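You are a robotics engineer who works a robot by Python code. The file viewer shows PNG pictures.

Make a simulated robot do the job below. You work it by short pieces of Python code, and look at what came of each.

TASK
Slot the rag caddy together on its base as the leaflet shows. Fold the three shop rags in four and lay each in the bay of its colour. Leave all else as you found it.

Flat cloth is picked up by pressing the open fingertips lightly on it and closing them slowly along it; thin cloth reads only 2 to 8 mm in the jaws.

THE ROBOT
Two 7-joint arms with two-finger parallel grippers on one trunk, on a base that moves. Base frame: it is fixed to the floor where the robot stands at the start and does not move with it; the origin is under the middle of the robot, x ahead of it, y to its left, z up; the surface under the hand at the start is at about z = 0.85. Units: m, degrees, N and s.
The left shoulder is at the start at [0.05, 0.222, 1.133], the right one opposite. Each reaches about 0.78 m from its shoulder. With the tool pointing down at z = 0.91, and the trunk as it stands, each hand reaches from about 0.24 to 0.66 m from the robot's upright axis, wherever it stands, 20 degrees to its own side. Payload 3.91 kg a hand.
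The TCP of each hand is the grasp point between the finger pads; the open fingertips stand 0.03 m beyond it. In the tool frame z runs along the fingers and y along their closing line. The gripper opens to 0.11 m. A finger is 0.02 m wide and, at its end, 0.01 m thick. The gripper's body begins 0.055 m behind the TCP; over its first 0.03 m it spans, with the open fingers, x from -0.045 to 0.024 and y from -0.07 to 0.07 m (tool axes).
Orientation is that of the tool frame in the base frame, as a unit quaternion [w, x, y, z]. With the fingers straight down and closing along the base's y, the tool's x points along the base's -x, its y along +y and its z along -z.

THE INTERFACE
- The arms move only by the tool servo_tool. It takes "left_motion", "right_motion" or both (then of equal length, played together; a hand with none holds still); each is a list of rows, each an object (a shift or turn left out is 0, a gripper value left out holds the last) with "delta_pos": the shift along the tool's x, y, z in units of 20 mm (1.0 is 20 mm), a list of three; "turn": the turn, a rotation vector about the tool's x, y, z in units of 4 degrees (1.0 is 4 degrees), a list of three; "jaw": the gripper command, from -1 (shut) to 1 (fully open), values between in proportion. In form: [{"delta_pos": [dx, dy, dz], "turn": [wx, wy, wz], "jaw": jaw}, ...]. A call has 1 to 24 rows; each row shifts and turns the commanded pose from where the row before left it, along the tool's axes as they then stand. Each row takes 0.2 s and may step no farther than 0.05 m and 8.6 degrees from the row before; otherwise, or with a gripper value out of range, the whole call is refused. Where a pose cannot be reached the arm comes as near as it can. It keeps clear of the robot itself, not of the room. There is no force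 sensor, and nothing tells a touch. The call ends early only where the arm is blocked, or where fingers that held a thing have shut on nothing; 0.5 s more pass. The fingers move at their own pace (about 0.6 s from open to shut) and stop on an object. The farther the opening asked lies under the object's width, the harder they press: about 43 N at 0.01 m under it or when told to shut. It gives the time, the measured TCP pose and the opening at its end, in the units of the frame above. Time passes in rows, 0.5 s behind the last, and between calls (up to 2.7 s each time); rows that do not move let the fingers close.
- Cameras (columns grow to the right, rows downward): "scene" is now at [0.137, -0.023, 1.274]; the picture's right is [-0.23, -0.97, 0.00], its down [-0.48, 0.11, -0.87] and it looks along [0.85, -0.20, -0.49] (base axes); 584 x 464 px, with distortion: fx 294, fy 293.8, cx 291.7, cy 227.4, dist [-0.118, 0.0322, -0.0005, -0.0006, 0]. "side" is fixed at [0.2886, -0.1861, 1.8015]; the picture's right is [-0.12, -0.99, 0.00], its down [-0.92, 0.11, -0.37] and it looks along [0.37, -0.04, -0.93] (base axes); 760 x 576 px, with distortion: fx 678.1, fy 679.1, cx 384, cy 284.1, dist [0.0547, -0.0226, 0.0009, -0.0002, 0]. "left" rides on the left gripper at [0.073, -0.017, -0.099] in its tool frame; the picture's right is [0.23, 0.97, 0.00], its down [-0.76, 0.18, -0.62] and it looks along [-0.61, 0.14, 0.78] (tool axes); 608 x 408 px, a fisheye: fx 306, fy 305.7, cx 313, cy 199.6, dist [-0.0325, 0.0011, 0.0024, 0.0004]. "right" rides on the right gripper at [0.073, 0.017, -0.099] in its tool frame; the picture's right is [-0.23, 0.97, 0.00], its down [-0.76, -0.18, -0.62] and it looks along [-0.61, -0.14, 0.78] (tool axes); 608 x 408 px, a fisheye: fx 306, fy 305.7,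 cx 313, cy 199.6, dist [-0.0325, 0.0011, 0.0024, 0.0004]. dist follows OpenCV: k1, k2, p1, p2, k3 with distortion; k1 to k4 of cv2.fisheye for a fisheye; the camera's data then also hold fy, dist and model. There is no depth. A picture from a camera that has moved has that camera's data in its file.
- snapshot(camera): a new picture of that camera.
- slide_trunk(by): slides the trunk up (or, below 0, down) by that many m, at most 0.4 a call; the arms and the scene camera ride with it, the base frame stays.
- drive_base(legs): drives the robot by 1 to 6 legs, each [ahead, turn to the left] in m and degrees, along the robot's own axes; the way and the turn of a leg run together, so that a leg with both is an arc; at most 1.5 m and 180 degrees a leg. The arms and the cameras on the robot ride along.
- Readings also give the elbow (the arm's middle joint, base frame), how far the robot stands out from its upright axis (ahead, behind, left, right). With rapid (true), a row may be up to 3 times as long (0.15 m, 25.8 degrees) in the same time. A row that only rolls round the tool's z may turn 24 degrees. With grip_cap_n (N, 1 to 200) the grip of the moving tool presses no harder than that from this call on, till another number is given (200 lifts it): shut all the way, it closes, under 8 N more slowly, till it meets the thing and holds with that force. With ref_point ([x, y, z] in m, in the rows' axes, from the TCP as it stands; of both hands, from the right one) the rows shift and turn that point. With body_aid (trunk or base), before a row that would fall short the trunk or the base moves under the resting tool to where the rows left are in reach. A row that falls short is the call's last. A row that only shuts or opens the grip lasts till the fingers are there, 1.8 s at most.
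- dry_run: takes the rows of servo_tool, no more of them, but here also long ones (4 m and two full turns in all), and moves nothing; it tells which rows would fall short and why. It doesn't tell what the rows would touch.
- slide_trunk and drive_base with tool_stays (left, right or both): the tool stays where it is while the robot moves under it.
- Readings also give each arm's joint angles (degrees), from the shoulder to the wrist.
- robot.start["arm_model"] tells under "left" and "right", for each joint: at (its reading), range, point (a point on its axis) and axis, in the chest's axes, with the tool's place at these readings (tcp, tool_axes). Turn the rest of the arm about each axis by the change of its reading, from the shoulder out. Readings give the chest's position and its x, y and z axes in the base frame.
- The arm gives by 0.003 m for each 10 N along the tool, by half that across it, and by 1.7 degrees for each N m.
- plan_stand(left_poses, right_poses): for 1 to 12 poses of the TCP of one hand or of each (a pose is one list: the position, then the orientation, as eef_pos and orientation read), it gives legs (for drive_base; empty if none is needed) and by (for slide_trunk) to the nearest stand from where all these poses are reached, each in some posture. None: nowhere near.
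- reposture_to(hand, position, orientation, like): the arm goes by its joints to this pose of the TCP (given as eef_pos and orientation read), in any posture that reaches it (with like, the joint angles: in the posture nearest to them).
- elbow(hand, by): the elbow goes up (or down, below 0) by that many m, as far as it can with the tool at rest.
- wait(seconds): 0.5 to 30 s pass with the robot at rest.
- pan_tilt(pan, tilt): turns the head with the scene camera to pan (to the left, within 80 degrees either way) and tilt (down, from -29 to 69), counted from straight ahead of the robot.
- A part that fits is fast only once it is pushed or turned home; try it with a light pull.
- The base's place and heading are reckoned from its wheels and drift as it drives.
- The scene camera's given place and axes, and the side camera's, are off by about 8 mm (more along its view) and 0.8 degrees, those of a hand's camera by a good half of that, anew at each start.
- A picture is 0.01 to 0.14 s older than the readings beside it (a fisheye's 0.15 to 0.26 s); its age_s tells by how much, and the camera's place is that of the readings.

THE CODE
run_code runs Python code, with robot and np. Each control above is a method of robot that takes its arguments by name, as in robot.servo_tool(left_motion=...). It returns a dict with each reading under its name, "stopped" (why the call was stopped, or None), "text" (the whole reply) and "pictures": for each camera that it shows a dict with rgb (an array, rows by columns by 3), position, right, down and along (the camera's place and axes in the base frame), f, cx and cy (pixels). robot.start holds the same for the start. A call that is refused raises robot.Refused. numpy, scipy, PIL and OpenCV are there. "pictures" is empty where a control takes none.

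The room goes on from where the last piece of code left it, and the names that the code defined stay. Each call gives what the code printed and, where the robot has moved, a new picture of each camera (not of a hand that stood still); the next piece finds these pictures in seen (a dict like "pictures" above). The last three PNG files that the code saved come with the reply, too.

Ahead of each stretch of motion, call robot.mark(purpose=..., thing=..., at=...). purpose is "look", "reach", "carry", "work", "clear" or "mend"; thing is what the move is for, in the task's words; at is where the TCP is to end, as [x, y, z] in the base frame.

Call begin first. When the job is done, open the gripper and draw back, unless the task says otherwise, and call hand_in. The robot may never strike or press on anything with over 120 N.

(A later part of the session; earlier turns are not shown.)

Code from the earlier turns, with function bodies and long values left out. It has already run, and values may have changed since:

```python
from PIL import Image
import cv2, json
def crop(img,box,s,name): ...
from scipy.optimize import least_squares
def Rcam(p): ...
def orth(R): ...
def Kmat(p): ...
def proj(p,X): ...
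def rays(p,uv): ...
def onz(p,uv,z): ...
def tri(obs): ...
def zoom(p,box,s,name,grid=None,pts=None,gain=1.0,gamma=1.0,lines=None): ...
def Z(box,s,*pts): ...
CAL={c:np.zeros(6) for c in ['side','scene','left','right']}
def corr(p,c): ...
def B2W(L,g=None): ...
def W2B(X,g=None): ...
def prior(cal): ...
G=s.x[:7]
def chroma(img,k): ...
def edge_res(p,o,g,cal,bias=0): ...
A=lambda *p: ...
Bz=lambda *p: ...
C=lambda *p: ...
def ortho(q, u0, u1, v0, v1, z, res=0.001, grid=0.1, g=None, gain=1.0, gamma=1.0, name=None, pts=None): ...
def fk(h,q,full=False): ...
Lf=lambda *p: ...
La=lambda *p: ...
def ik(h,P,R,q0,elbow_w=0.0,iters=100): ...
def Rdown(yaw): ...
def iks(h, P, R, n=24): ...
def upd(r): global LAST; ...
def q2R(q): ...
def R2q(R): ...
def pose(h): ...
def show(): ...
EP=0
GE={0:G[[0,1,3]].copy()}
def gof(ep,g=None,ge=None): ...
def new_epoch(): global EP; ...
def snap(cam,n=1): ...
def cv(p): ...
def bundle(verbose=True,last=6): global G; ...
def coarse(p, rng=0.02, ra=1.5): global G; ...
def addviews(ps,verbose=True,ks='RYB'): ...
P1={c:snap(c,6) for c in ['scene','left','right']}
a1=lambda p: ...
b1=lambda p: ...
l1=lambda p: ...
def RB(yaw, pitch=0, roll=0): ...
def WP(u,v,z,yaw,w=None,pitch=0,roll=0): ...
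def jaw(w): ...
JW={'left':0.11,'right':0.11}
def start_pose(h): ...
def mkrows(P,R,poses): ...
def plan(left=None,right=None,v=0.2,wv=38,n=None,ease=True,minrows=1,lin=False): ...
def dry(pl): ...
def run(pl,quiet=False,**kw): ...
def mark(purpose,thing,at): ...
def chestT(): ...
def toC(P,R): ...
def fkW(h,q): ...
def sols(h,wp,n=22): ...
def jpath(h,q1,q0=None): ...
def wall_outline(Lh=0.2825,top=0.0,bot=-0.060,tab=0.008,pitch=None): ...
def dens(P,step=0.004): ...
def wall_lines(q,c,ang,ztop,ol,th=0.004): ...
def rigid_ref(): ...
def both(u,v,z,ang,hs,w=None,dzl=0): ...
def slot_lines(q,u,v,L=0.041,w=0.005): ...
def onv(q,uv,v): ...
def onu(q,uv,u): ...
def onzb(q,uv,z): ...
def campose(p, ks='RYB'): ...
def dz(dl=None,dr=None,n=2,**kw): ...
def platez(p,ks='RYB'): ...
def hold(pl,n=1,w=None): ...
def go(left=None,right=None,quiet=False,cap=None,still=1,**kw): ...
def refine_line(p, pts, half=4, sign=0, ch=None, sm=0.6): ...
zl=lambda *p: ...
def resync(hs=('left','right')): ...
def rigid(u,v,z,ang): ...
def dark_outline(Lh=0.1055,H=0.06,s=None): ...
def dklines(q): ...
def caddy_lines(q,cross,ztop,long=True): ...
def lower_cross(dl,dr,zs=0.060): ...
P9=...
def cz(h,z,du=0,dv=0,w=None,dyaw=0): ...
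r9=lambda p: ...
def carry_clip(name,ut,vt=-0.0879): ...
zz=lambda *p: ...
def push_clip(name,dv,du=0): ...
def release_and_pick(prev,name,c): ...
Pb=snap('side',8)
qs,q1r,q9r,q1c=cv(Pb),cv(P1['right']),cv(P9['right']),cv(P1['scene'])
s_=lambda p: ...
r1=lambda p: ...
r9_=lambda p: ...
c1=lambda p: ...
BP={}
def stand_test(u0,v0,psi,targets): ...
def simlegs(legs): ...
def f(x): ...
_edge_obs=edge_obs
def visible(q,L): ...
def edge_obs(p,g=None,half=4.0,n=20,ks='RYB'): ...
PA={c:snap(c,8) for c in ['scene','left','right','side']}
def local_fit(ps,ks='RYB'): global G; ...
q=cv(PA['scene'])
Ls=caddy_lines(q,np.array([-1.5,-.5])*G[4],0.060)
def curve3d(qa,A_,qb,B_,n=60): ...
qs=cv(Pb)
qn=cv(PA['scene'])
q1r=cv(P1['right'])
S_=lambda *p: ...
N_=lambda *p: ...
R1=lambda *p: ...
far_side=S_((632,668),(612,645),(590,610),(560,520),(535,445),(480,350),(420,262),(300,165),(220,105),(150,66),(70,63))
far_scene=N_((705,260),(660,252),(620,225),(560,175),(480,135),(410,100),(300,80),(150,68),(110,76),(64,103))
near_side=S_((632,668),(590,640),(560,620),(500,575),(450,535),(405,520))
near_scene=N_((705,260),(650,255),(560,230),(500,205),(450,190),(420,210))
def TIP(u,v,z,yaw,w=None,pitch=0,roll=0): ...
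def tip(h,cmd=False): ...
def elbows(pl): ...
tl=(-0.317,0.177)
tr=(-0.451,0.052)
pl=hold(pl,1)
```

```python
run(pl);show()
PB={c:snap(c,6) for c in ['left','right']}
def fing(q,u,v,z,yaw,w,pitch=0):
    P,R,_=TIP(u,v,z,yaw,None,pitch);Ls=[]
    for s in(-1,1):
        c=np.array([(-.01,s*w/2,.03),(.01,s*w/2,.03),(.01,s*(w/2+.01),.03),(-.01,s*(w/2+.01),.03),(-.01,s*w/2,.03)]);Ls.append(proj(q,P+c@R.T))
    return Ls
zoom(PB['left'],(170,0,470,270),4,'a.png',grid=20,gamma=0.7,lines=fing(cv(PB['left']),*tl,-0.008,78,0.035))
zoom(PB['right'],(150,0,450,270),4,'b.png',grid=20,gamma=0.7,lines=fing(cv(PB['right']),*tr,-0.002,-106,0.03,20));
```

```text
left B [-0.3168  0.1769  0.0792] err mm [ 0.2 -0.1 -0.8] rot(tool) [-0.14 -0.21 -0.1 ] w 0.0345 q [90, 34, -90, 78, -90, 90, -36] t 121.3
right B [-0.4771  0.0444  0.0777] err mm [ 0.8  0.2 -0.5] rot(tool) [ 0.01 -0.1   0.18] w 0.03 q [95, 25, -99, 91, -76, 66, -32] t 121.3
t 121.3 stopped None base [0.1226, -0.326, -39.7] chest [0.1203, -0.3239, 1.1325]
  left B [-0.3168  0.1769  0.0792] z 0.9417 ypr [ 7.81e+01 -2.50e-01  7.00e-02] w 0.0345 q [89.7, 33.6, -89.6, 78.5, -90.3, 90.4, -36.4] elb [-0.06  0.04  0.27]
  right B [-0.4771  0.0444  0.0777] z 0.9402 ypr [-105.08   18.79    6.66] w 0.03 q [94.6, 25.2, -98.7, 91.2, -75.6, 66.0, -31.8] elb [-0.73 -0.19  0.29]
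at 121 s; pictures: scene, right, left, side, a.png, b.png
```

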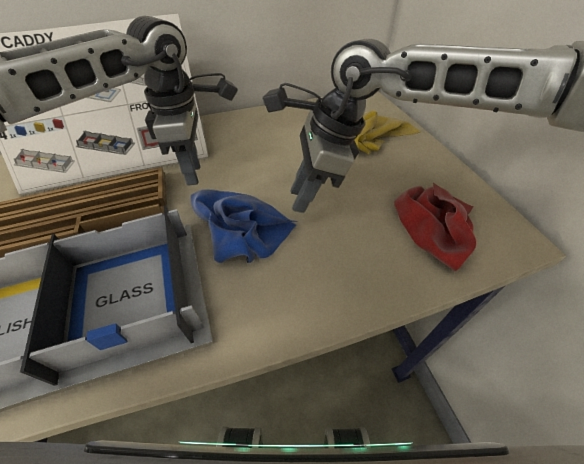

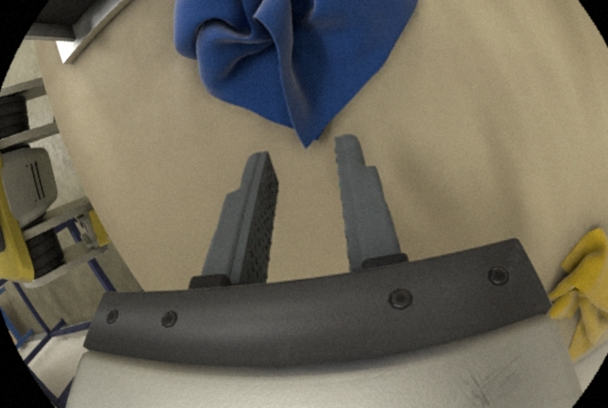

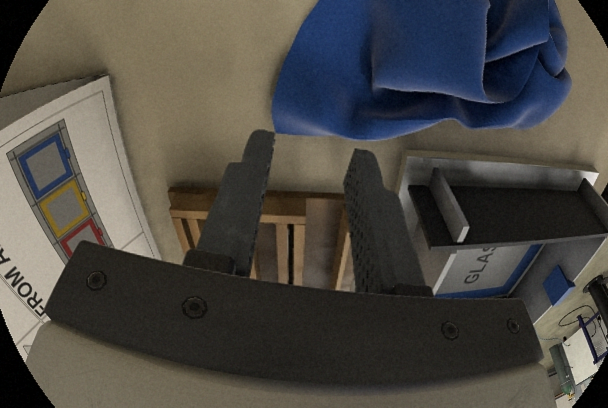

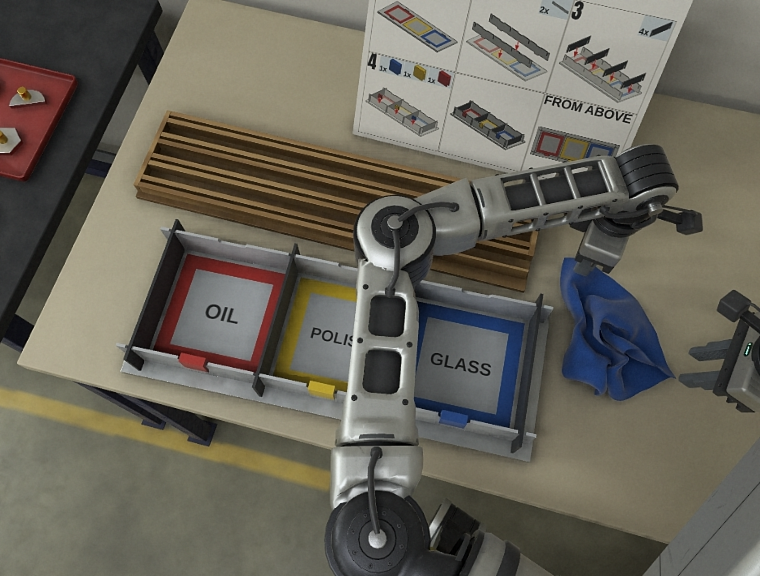

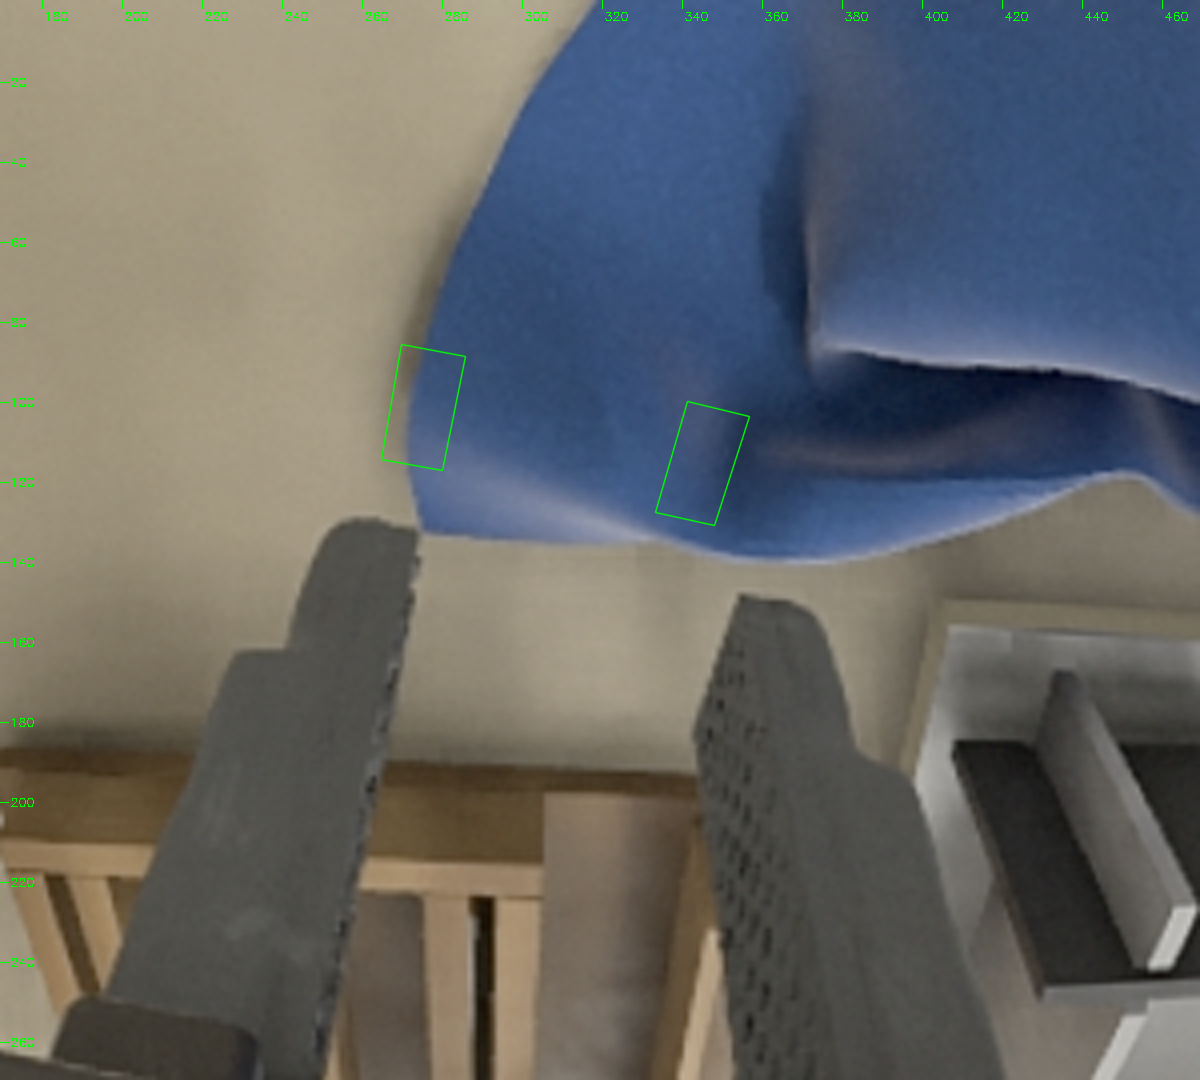

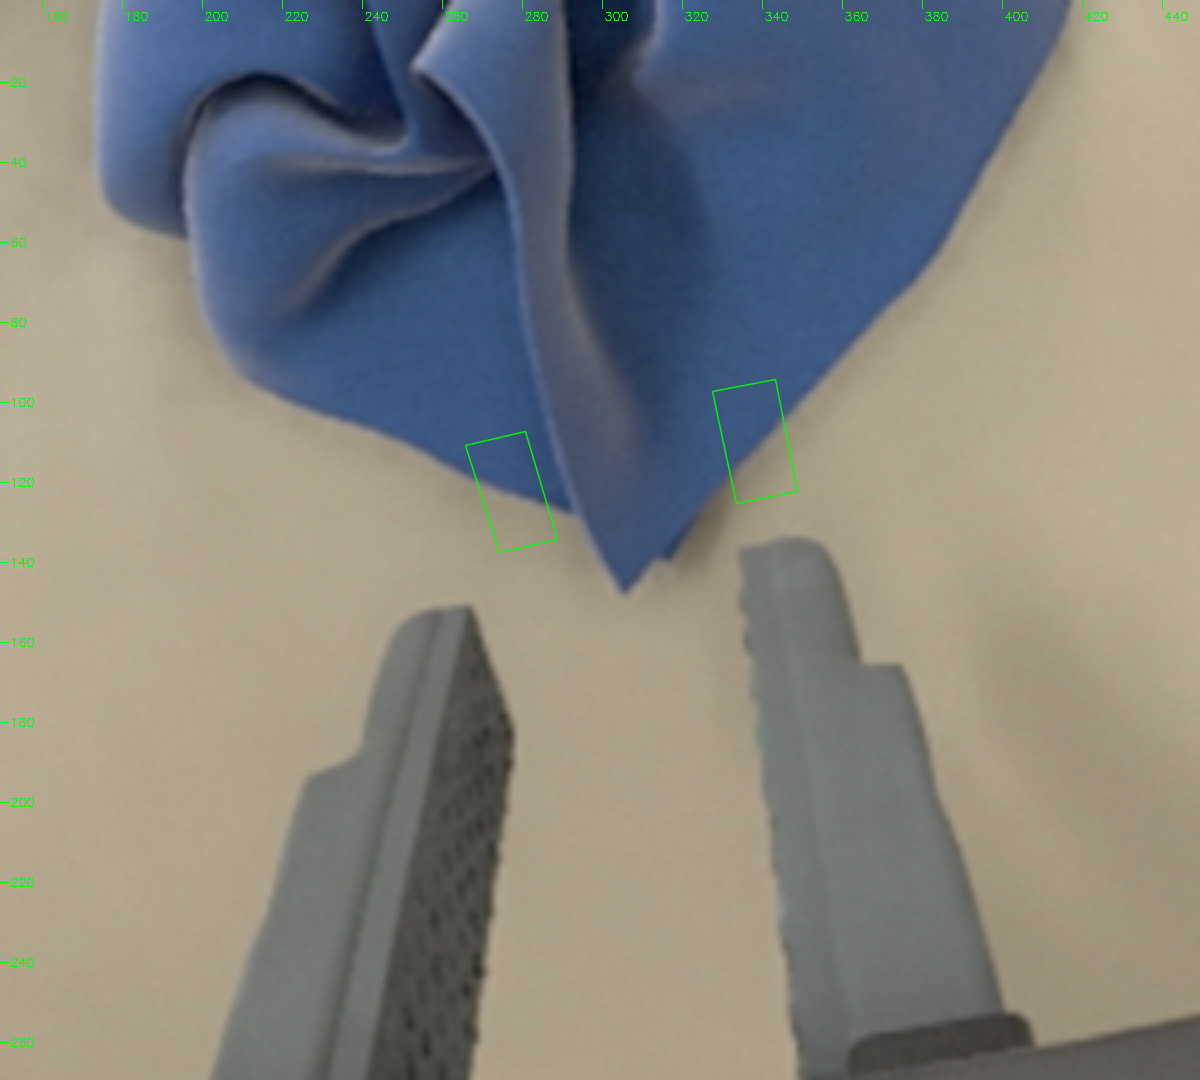

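```python
qr=cv(PB['right']);rz=lambda p:Z((150,0),4,p)[0]
X,e=tri([(qr,rz((670,560))),(qn,N_((697,283))[0]),(q9r if False else cv(P9['right']),r9_((73,344)))]);print('C2',W2B(X).round(4),e)
X,e=tri([(qr,rz((625,597))),(qn,N_((705,260))[0]),(qs,S_((632,668))[0])]);print('C1',W2B(X).round(4),e)
X,e=tri([(cv(PB['left']),Z((170,0),4,(421,532))[0]),(qn,N_((64,103))[0]),(qs,S_((70,63))[0])]);print('C3',W2B(X).round(4),e)
resync()
tl=(-0.319,0.177);tr=(-0.450,0.050)
go([TIP(*tl,0.0,78),TIP(*tl,-0.0108,78)],[TIP(tr[0]-0.004,tr[1]-0.001,0.010,-106,None,20),TIP(*tr,-0.001,-106,None,20)],v=[0.08,0.03],lin=True,still=1)
print(tip('left'),tip('right'))
```

```text
C2 [[-0.4686  0.0493 -0.0088]] [array([0.2, 0.8]), array([-0.3,  0. ]), array([ 0. , -0.1])]
C1 [[-0.4688  0.0425  0.0085]] [array([0.3, 1. ]), array([-0.1, -0.2]), array([-0.6,  0. ])]
C3 [[-0.3     0.1999 -0.0087]] [array([ 0.4, -1. ]), array([-0.2, -0.2]), array([-0.2,  0. ])]
left B [-0.3186  0.1769  0.02  ] err mm [ 0.4 -0.1  0.8] rot(tool) [ 0.24  0.27 -0.1 ] w 0.0345 q [84, 33, -92, 78, -94, 84, -37] t 122.7
right B [-0.4603  0.0477  0.0273] err mm [-0.4  0.5  0.1] rot(tool) [ 0.1  -0.11 -0.32] w 0.03 q [89, 22, -101, 89, -80, 61, -31] t 122.7
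  chest tilt 0.0 0.0
[-0.31881093  0.17694882 -0.01004496] [-0.45045792  0.05042579 -0.0009553 ]
at 123 s; pictures: scene, right, left, side
```

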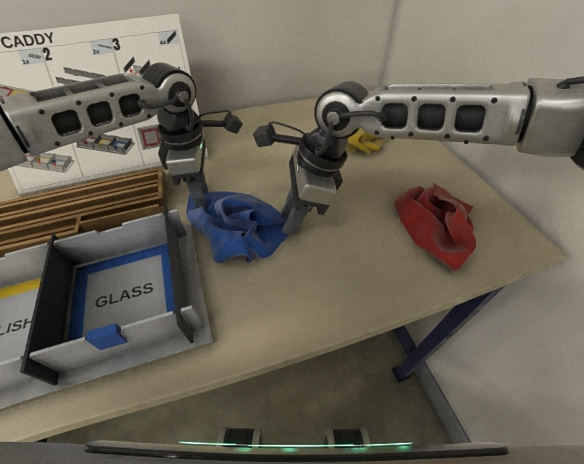

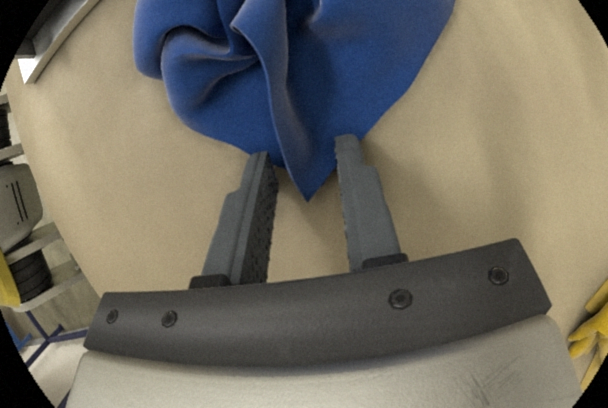

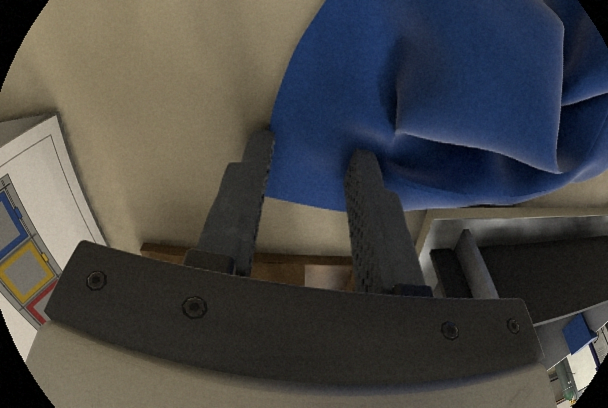

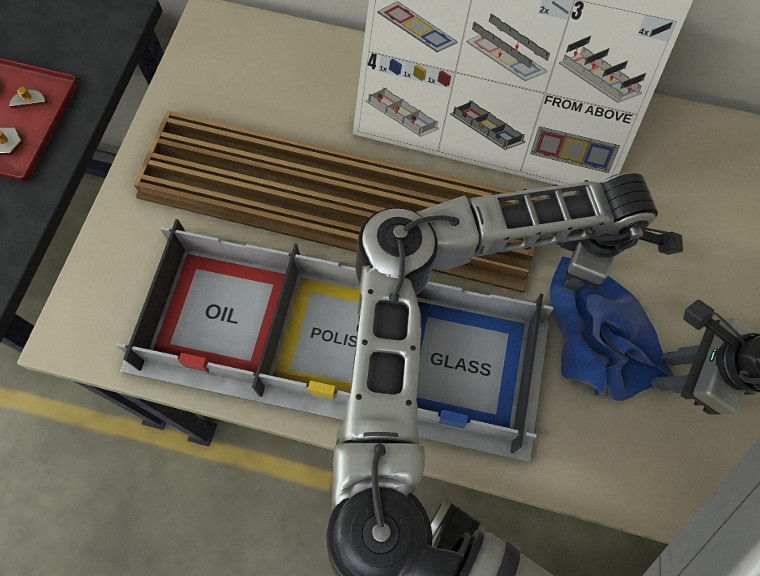

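```python
def close(hs,n=5,extra=0,cap=None):
    pl={h:[(*start_pose(h),JW[h]*(1-(i+1)/n)) for i in range(n)] for h in hs}
    pl=hold(pl,extra) if extra else pl
    r=run(pl,**({'grip_cap_n':cap} if cap else {}))
    print([(h,tip(h).round(4).tolist()) for h in hs]);return r
close(['left','right'],5,1)
a=snap('left',4);b=snap('right',4)
Image.fromarray(np.hstack([zoom(a,(220,40,420,260),3.5,None,gamma=0.6),zoom(b,(200,40,400,260),3.5,None,gamma=0.6)])).save('a.png')
```

```text
left B [-0.3191  0.1776  0.0203] err mm [-0.1  0.6  1.1] rot(tool) [ 0.24  0.27 -0.1 ] w 0.0021 q [84, 33, -92, 77, -94, 84, -37] t 134.4
right B [-0.4601  0.0474  0.0275] err mm [-0.2  0.2  0.3] rot(tool) [ 0.1  -0.11 -0.32] w 0.0018 q [89, 22, -101, 89, -80, 61, -31] t 134.4
[('left', [-0.3193, 0.1776, -0.0097]), ('right', [-0.4502, 0.0501, -0.0008])]
at 134 s; pictures: scene, right, left, side, a.png
```

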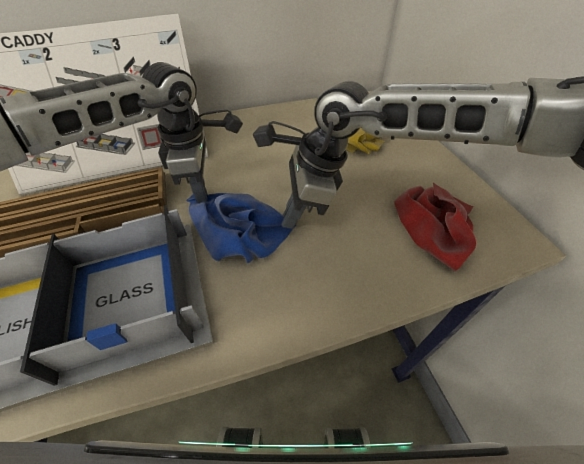

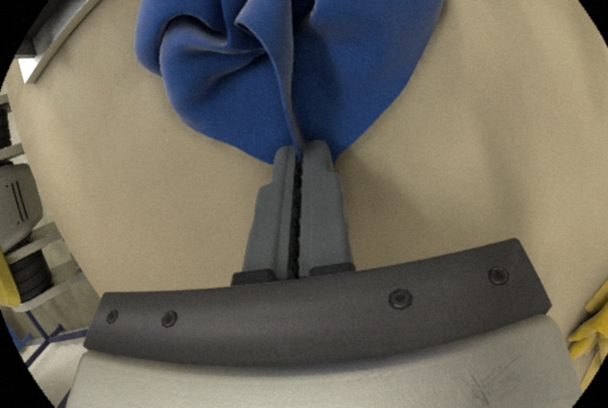

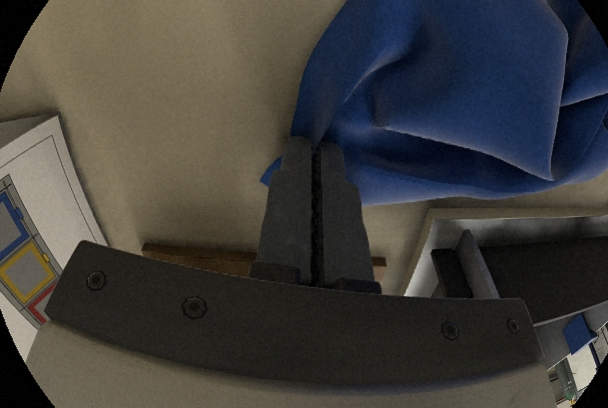

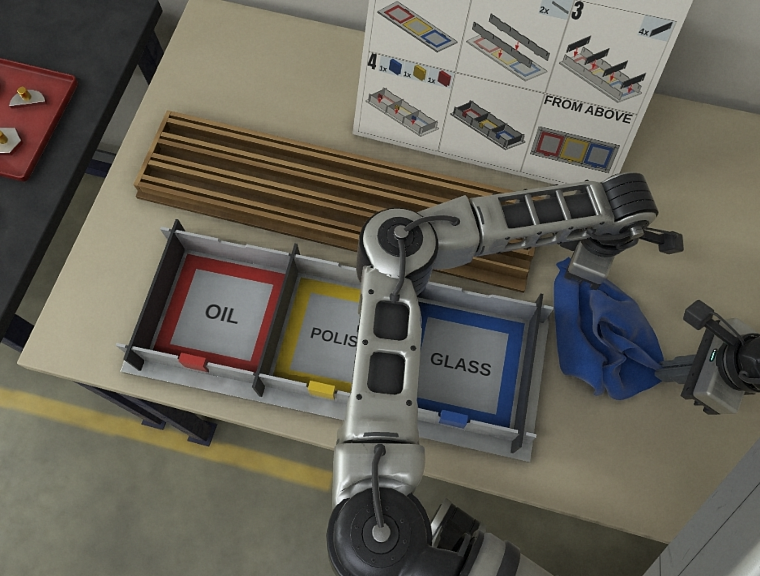

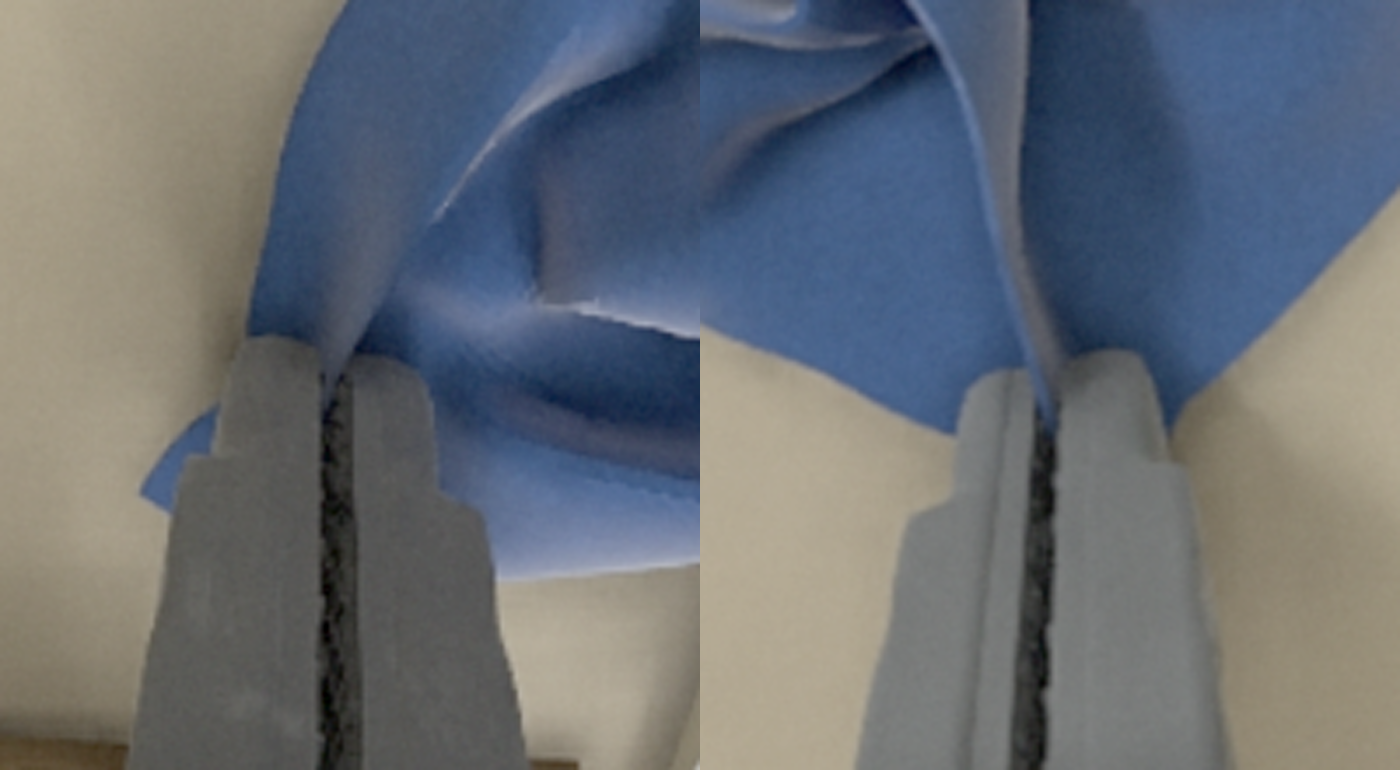

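```python
mark('work','blue shop rag, lifted open',[-0.37,0.09,0.29])
pl=plan([TIP(-0.325,0.175,0.04,78),TIP(-0.36,0.13,0.15,85),TIP(-0.372,0.09,0.265,90)],[TIP(-0.462,0.048,0.045,-103,None,20),TIP(-0.545,0.07,0.15,-90,None,17),TIP(-0.577,0.09,0.265,-85,None,15)],v=[0.08,0.15,0.15])
pl=hold(pl,3);elbows(pl);r=dry(pl)
if 'short' not in r['text']:
    run(pl);Ph={c:snap(c,4) for c in ['scene','left','right','side']}
    zoom(Ph['scene'],(150,0,450,300),3.5,'a.png',grid=20,gamma=0.7)
```

```text
right elbow min u -0.729 16 / 16
16 rows; every row is in reach
left B [-0.3711  0.0899  0.296 ] err mm [ 0.9 -0.1  1. ] rot(tool) [-0.01  0.41 -0.06] w 0.0021 q [119, 24, -92, 77, -66, 104, -13] t 137.7
right B [-0.5847  0.0906  0.2946] err mm [ 0.1 -0.   0.6] rot(tool) [-0.2   0.26 -0.44] w 0.0018 q [112, 14, -90, 44, -63, 106, -79] t 137.7
at 140 s; pictures: scene, right, left, side, a.png
```

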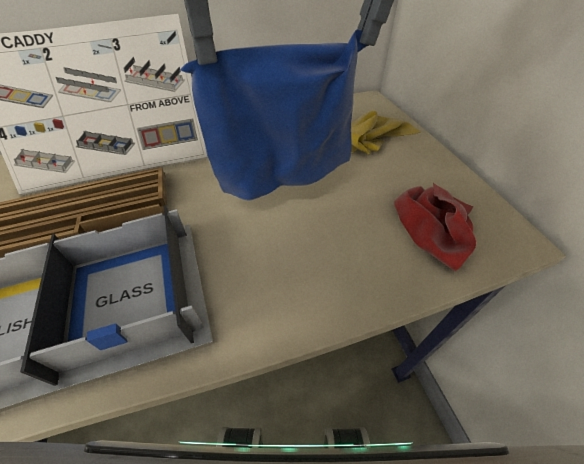

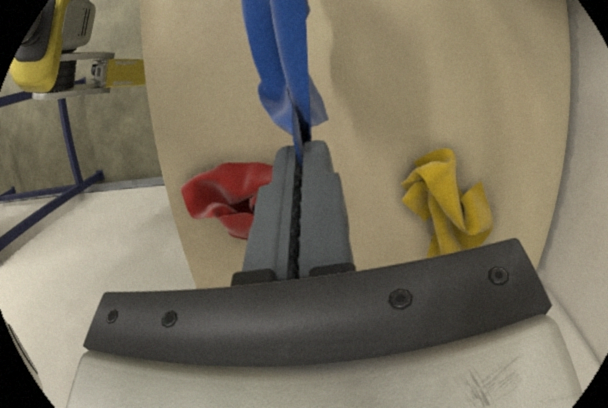

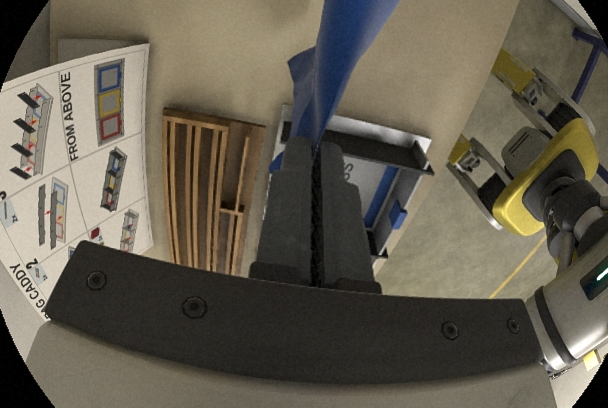

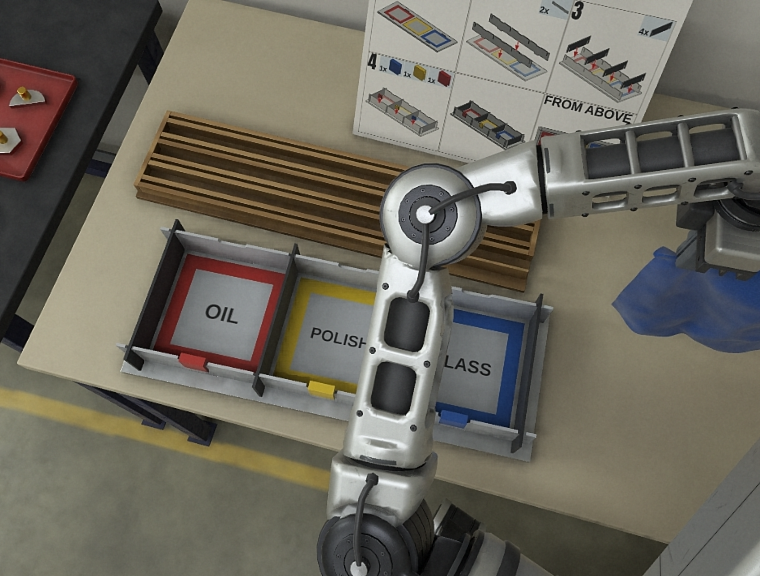

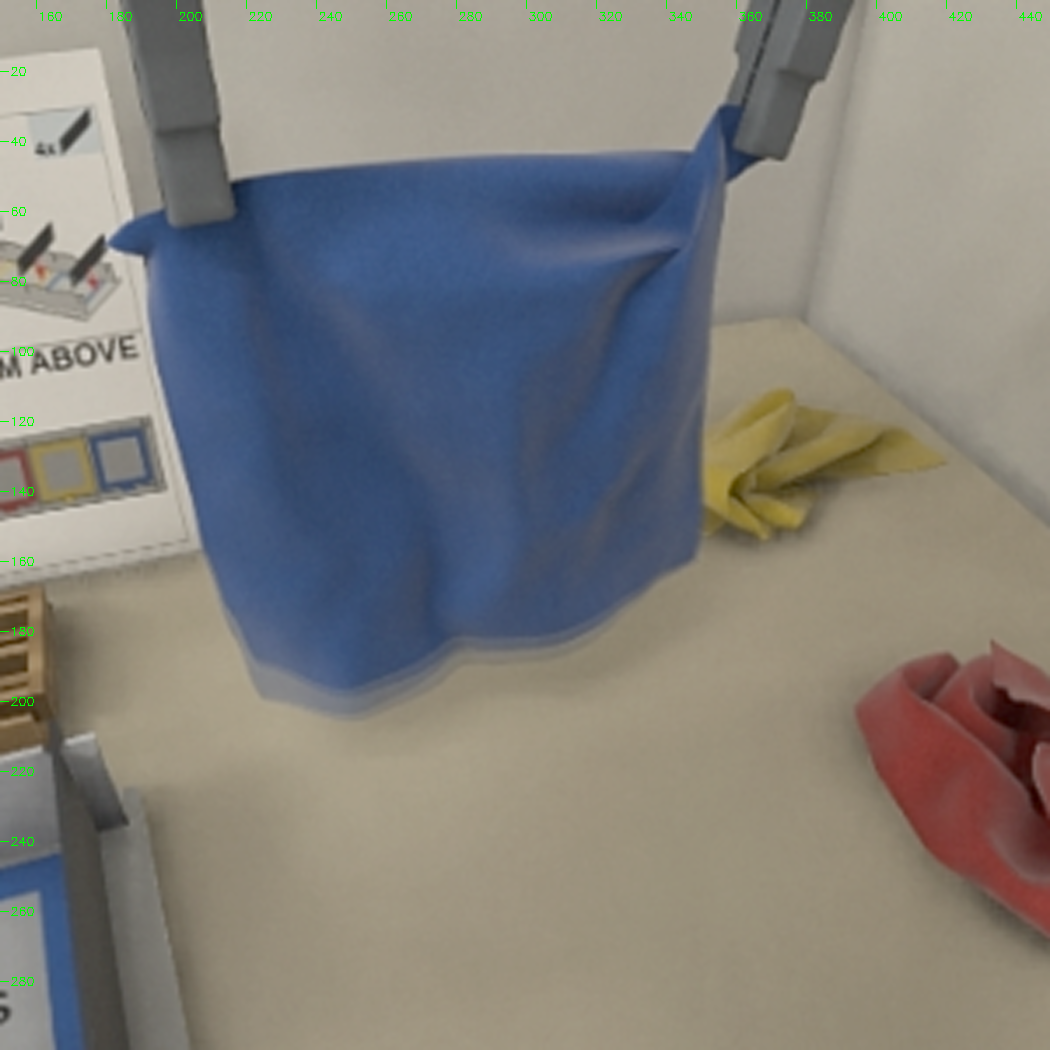

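```python
def cmask(p,k):
    ch=chroma(p['rgb'],k);f=p['rgb'].astype(np.float32)
    if k=='B': m=ch>8
    elif k=='R': m=ch/np.maximum(f[...,0],20)>0.33
    else: m=ch/np.maximum((f[...,0]+f[...,1])/2,20)>0.42
    return cv2.morphologyEx(m.astype(np.uint8),cv2.MORPH_OPEN,np.ones((2,2),np.uint8))
def frontview(q,v,u0,u1,z0,z1,res=0.0005,grid=0.02,gamma=0.7):
    us=np.arange(u1,u0,-res);zs=np.arange(z1,z0,-res);UU,ZZ=np.meshgrid(us,zs)
    uv=proj(q,B2W(np.stack([UU.ravel(),0*UU.ravel()+v,ZZ.ravel()],1))).astype(np.float32)
    im=cv2.remap(q['rgb'],uv[:,0].reshape(UU.shape),uv[:,1].reshape(UU.shape),cv2.INTER_CUBIC);im=((im/255.)**gamma*255).astype(np.uint8);ov=im.copy()
    for u in np.arange(np.ceil(u0/grid)*grid,u1,grid):
        a=int(round((u1-u)/res));cv2.line(ov,(a,0),(a,im.shape[0]),(0,255,0),1)
        for I in(im,ov):cv2.putText(I,'%.3g'%round(u,4),(a+2,12),0,0.35,(0,255,0),1)
    for z in np.arange(np.ceil(z0/grid)*grid,z1,grid):
        a=int(round((z1-z)/res));cv2.line(ov,(0,a),(im.shape[1],a),(0,255,0),1)
        for I in(im,ov):cv2.putText(I,'%.3g'%round(z,4),(2,a-2),0,0.35,(0,255,0),1)
    return cv2.addWeighted(im,0.8,ov,0.2,0)
p=snap('scene',1);p['d']=PA['scene']['d'];p2=snap('side',1)
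Image.fromarray(frontview(cv(p),0.09,-0.64,-0.30,-0.02,0.31,0.0004)).save('a.png')
zoom(p2,(590,220,760,380),5,'b.png',grid=20,gamma=0.7);
```

```text
at 140 s; pictures: a.png, b.png
```

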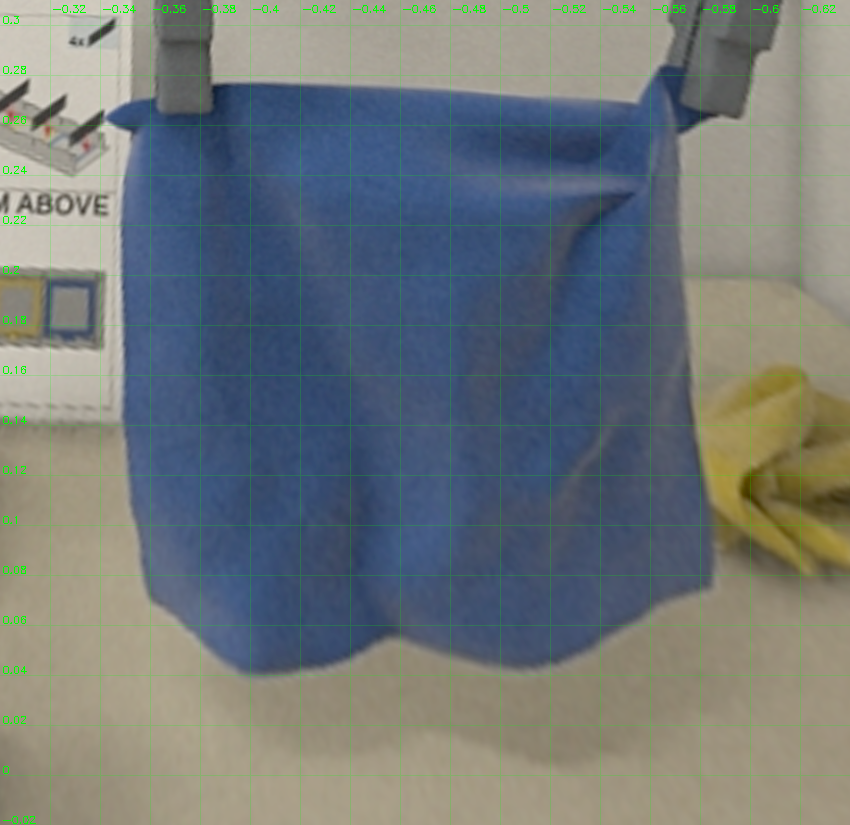

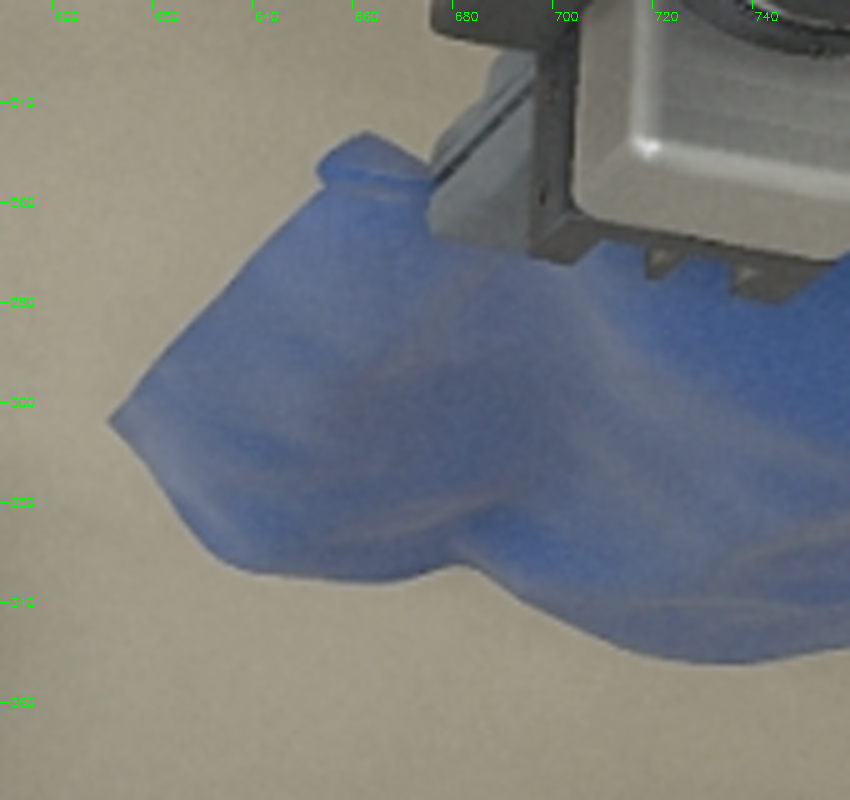

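```python
ul,ur=-0.364,-0.572
def two(v,z,dl=(0,0,0),dr=(0,0,0),yl=90,yr=-85,pl_=0,pr=15,rl=0,rr=0): return TIP(ul+dl[0],v+dl[1],z+dl[2],yl,None,pl_,rl),TIP(ur+dr[0],v+dr[1],z+dr[2],yr,None,pr,rr)
def go2(W,**kw):
    pl=hold(plan([w[0] for w in W],[w[1] for w in W],**{k:v for k,v in kw.items() if k!='still'}),kw.get('still',1));elbows(pl);r=dry(pl)
    if 'short' not in r['text']: run(pl);return True
mark('work','blue shop rag, first fold',[ul,-0.08,0.095])
go2([two(0.095,0.215),two(0.055,0.165),two(-0.02,0.105),two(-0.08,0.068)],v=0.11,still=2)
def top(p,name=None,box=(-0.66,-0.28,-0.16,0.16),res=0.0004,z=-0.008,pts=None): return ortho(cv(p),*box,G[2]+z,res,0.02,gamma=0.7,name=name,pts=pts)
def ssnap(n=3):
    p=snap('scene',n);p['d']=PA['scene']['d'];return p
p=ssnap();top(p,'a.png');top(snap('side',3),'b.png');
```

```text
right elbow min u -0.805 16 / 16
16 rows; every row is in reach
left B [-0.3638 -0.0802  0.098 ] err mm [ 0.2 -0.2 -0. ] rot(tool) [-0.01  0.41 -0.06] w 0.0021 q [105, 26, -100, 125, -81, 79, 28] t 142.8
right B [-0.5799 -0.0783  0.0965] err mm [-0.1  1.  -0.5] rot(tool) [-0.13  0.33 -0.27] w 0.0018 q [97, 52, -96, 114, -74, 78, -56] t 142.8
at 143 s; pictures: scene, right, left, side, a.png, b.png
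```

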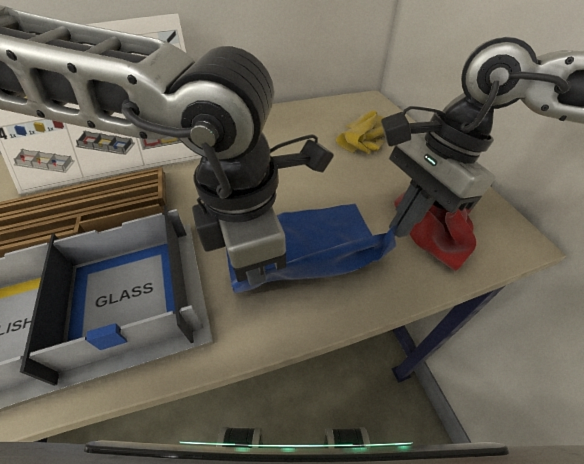

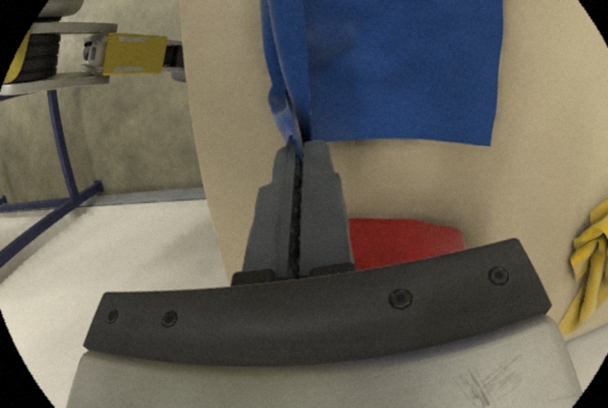

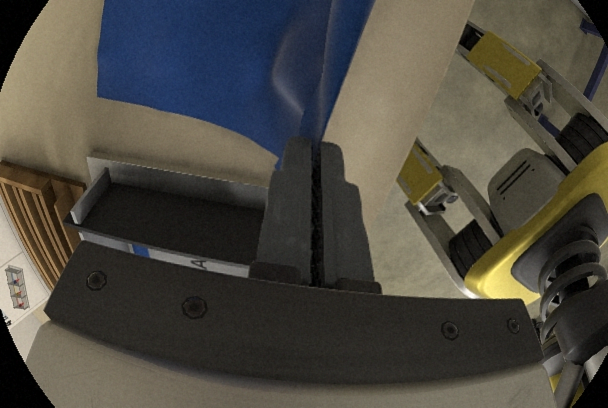

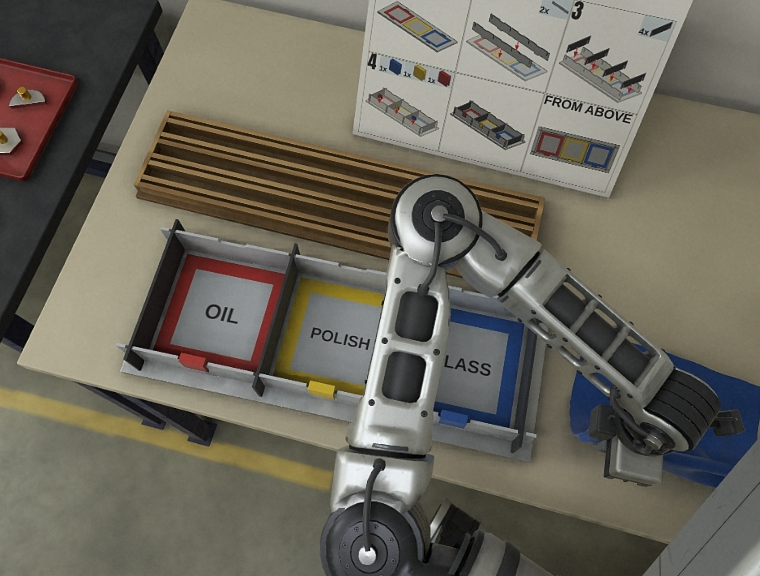

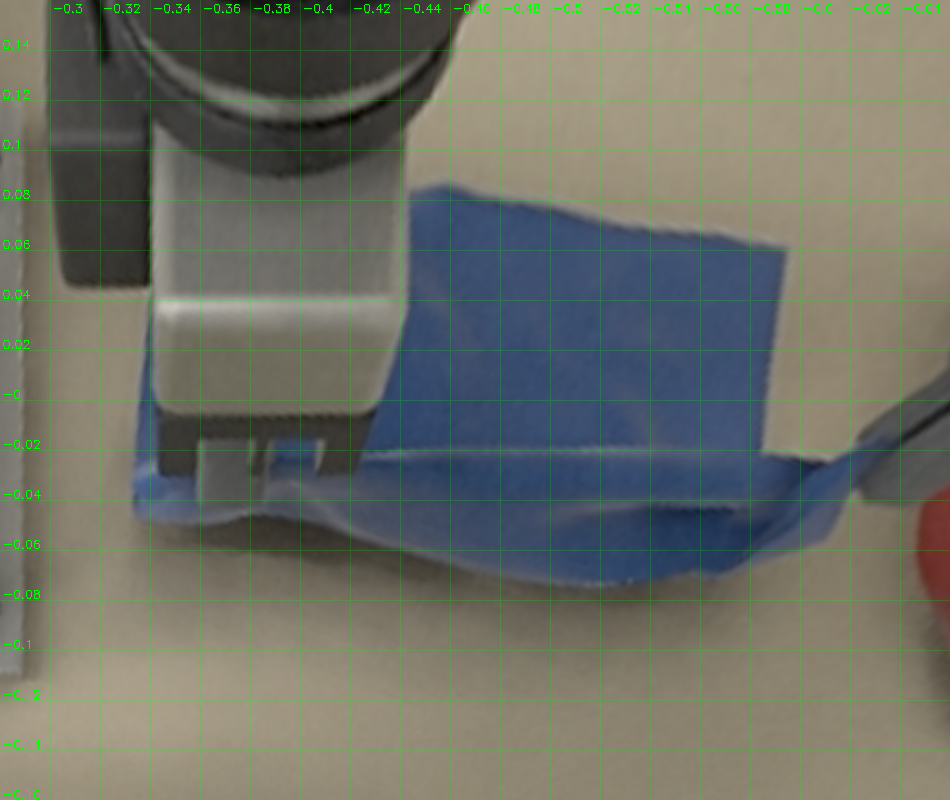

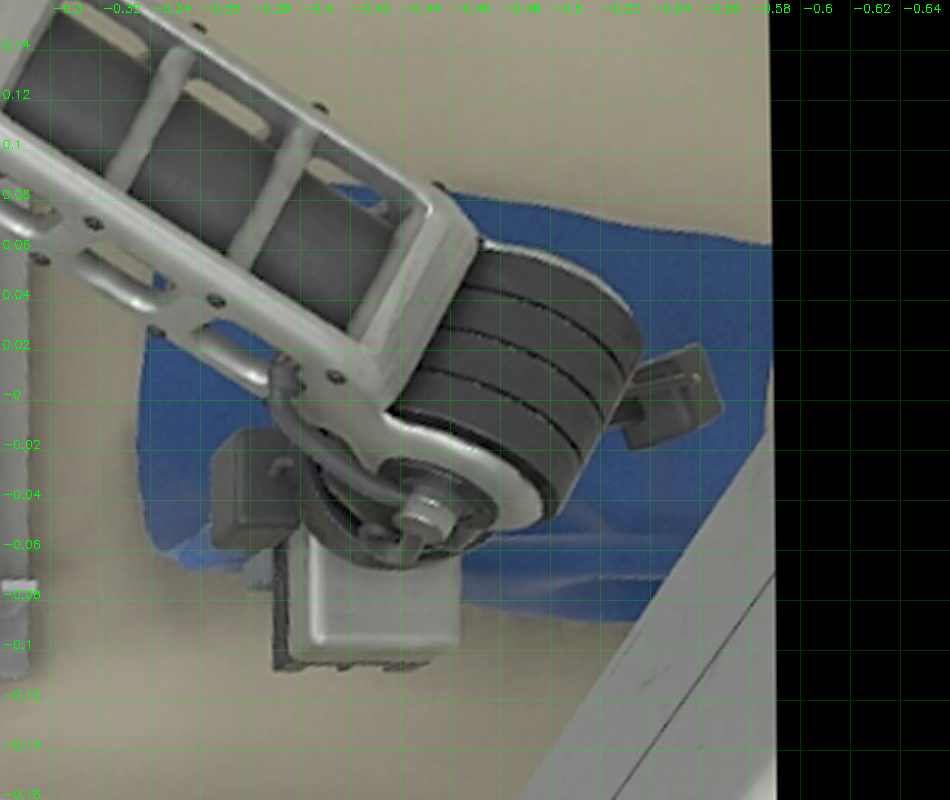

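```python
a=snap('left',3);b=snap('right',3)
print('far left',onzb(cv(a),[(97,97),(102,2),(160,109),(220,127)],-0.0095).round(4))
print('far right',onzb(cv(b),[(491,146),(503,2),(400,139),(320,139)],-0.0095).round(4))
Image.fromarray(np.hstack([zoom(a,(80,0,400,220),2.4,None,gamma=0.6),zoom(b,(200,0,520,220),2.4,None,gamma=0.6)])).save('a.png')
zoom(p,(215,190,425,305),6,'b.png',gamma=0.7,grid=20);
```

```text
far left [[-0.3438  0.0938 -0.0095]
 [-0.423   0.0874 -0.0095]
 [-0.3382  0.0312 -0.0095]
 [-0.3298 -0.0188 -0.0095]]
far right [[-0.5947  0.063  -0.0095]
 [-0.4747  0.082  -0.0095]
 [-0.5853 -0.0159 -0.0095]
 [-0.5802 -0.075  -0.0095]]
at 143 s; pictures: a.png, b.png
```

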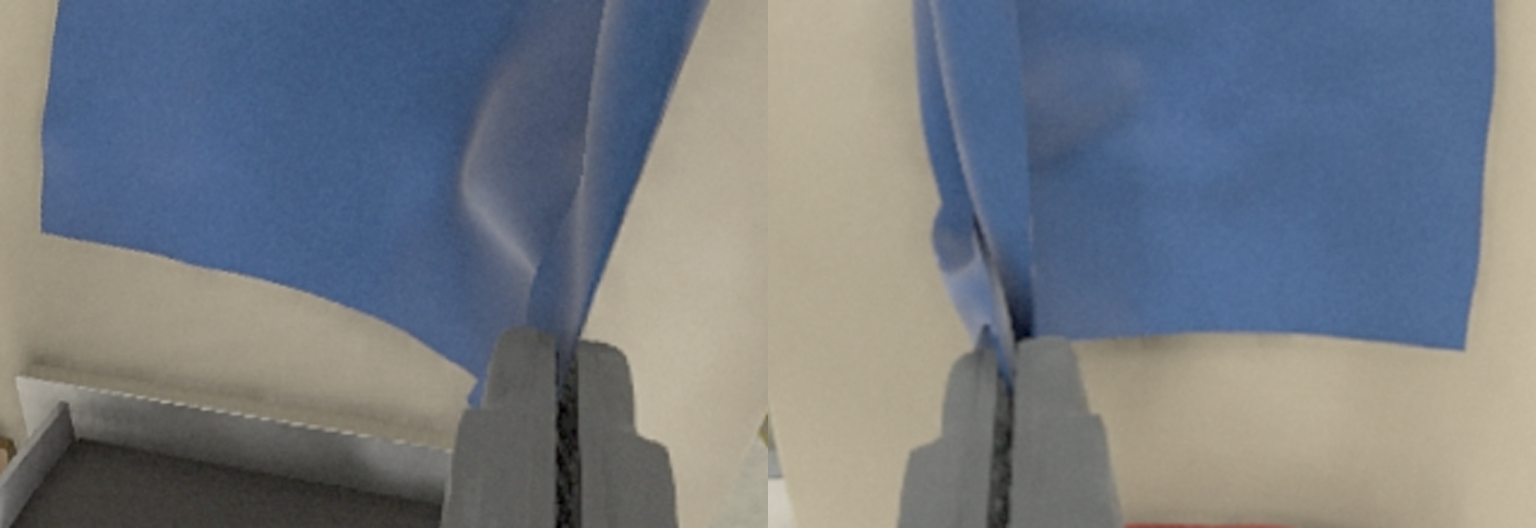

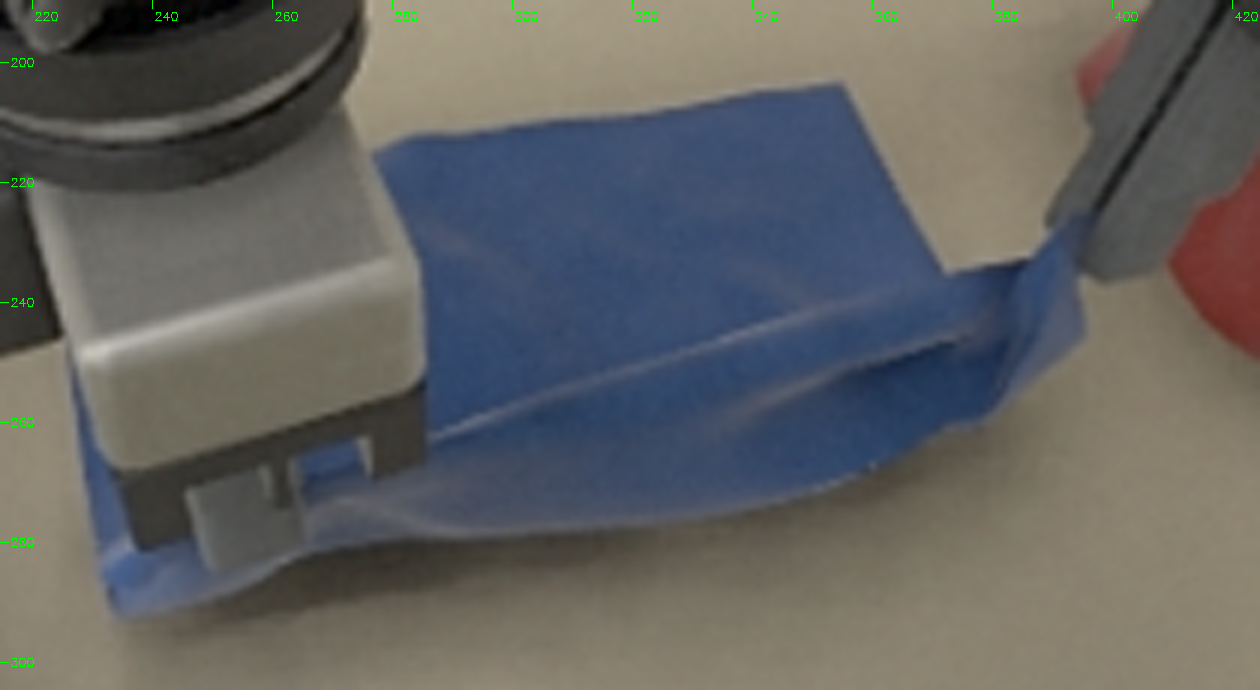

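```python
FL=np.array([-0.3438,0.0938]);FR=np.array([-0.5947,0.063]);eu=(FL-FR)/np.linalg.norm(FL-FR);ev=np.array([-eu[1],eu[0]])
tl=FL-0.026*eu-0.042*ev;tr=FR+0.019*eu-0.037*ev;print(tl,tr,np.linalg.norm(tl-tr))
def pair(d,z,yl=83,yr=-92): return TIP(*(tl+d*ev),z,yl),TIP(*(tr+d*ev),z,yr,None,15)
go2([pair(-0.075,0.068,87,-88),pair(-0.028,0.048,84,-91),pair(0,0.014)],v=[0.1,0.1,0.07],still=2)
p=ssnap();top(p,'a.png',pts=[FL,FR]);a=snap('left',3);b=snap('right',3)
Image.fromarray(np.hstack([zoom(a,(160,0,480,240),2.4,None,gamma=0.6),zoom(b,(120,0,440,240),2.4,None,gamma=0.6)])).save('b.png')
```

```text
[-0.36448886  0.048945  ] [-0.57133336  0.0285907 ] 0.20784355540194477
right elbow min u -0.803 12 / 12
12 rows; every row is in reach
left B [-0.3643  0.0493  0.0439] err mm [ 0.2  0.3 -0.1] rot(tool) [ 0.01  0.41 -0.19] w 0.0021 q [97, 30, -106, 103, -86, 76, -5] t 145.3
right B [-0.5784  0.0291  0.0431] err mm [0.7 0.8 0.1] rot(tool) [-0.    0.3  -0.39] w 0.0018 q [90, 35, -99, 87, -76, 73, -60] t 145.3
at 145 s; pictures: scene, right, left, side, a.png, b.png
```

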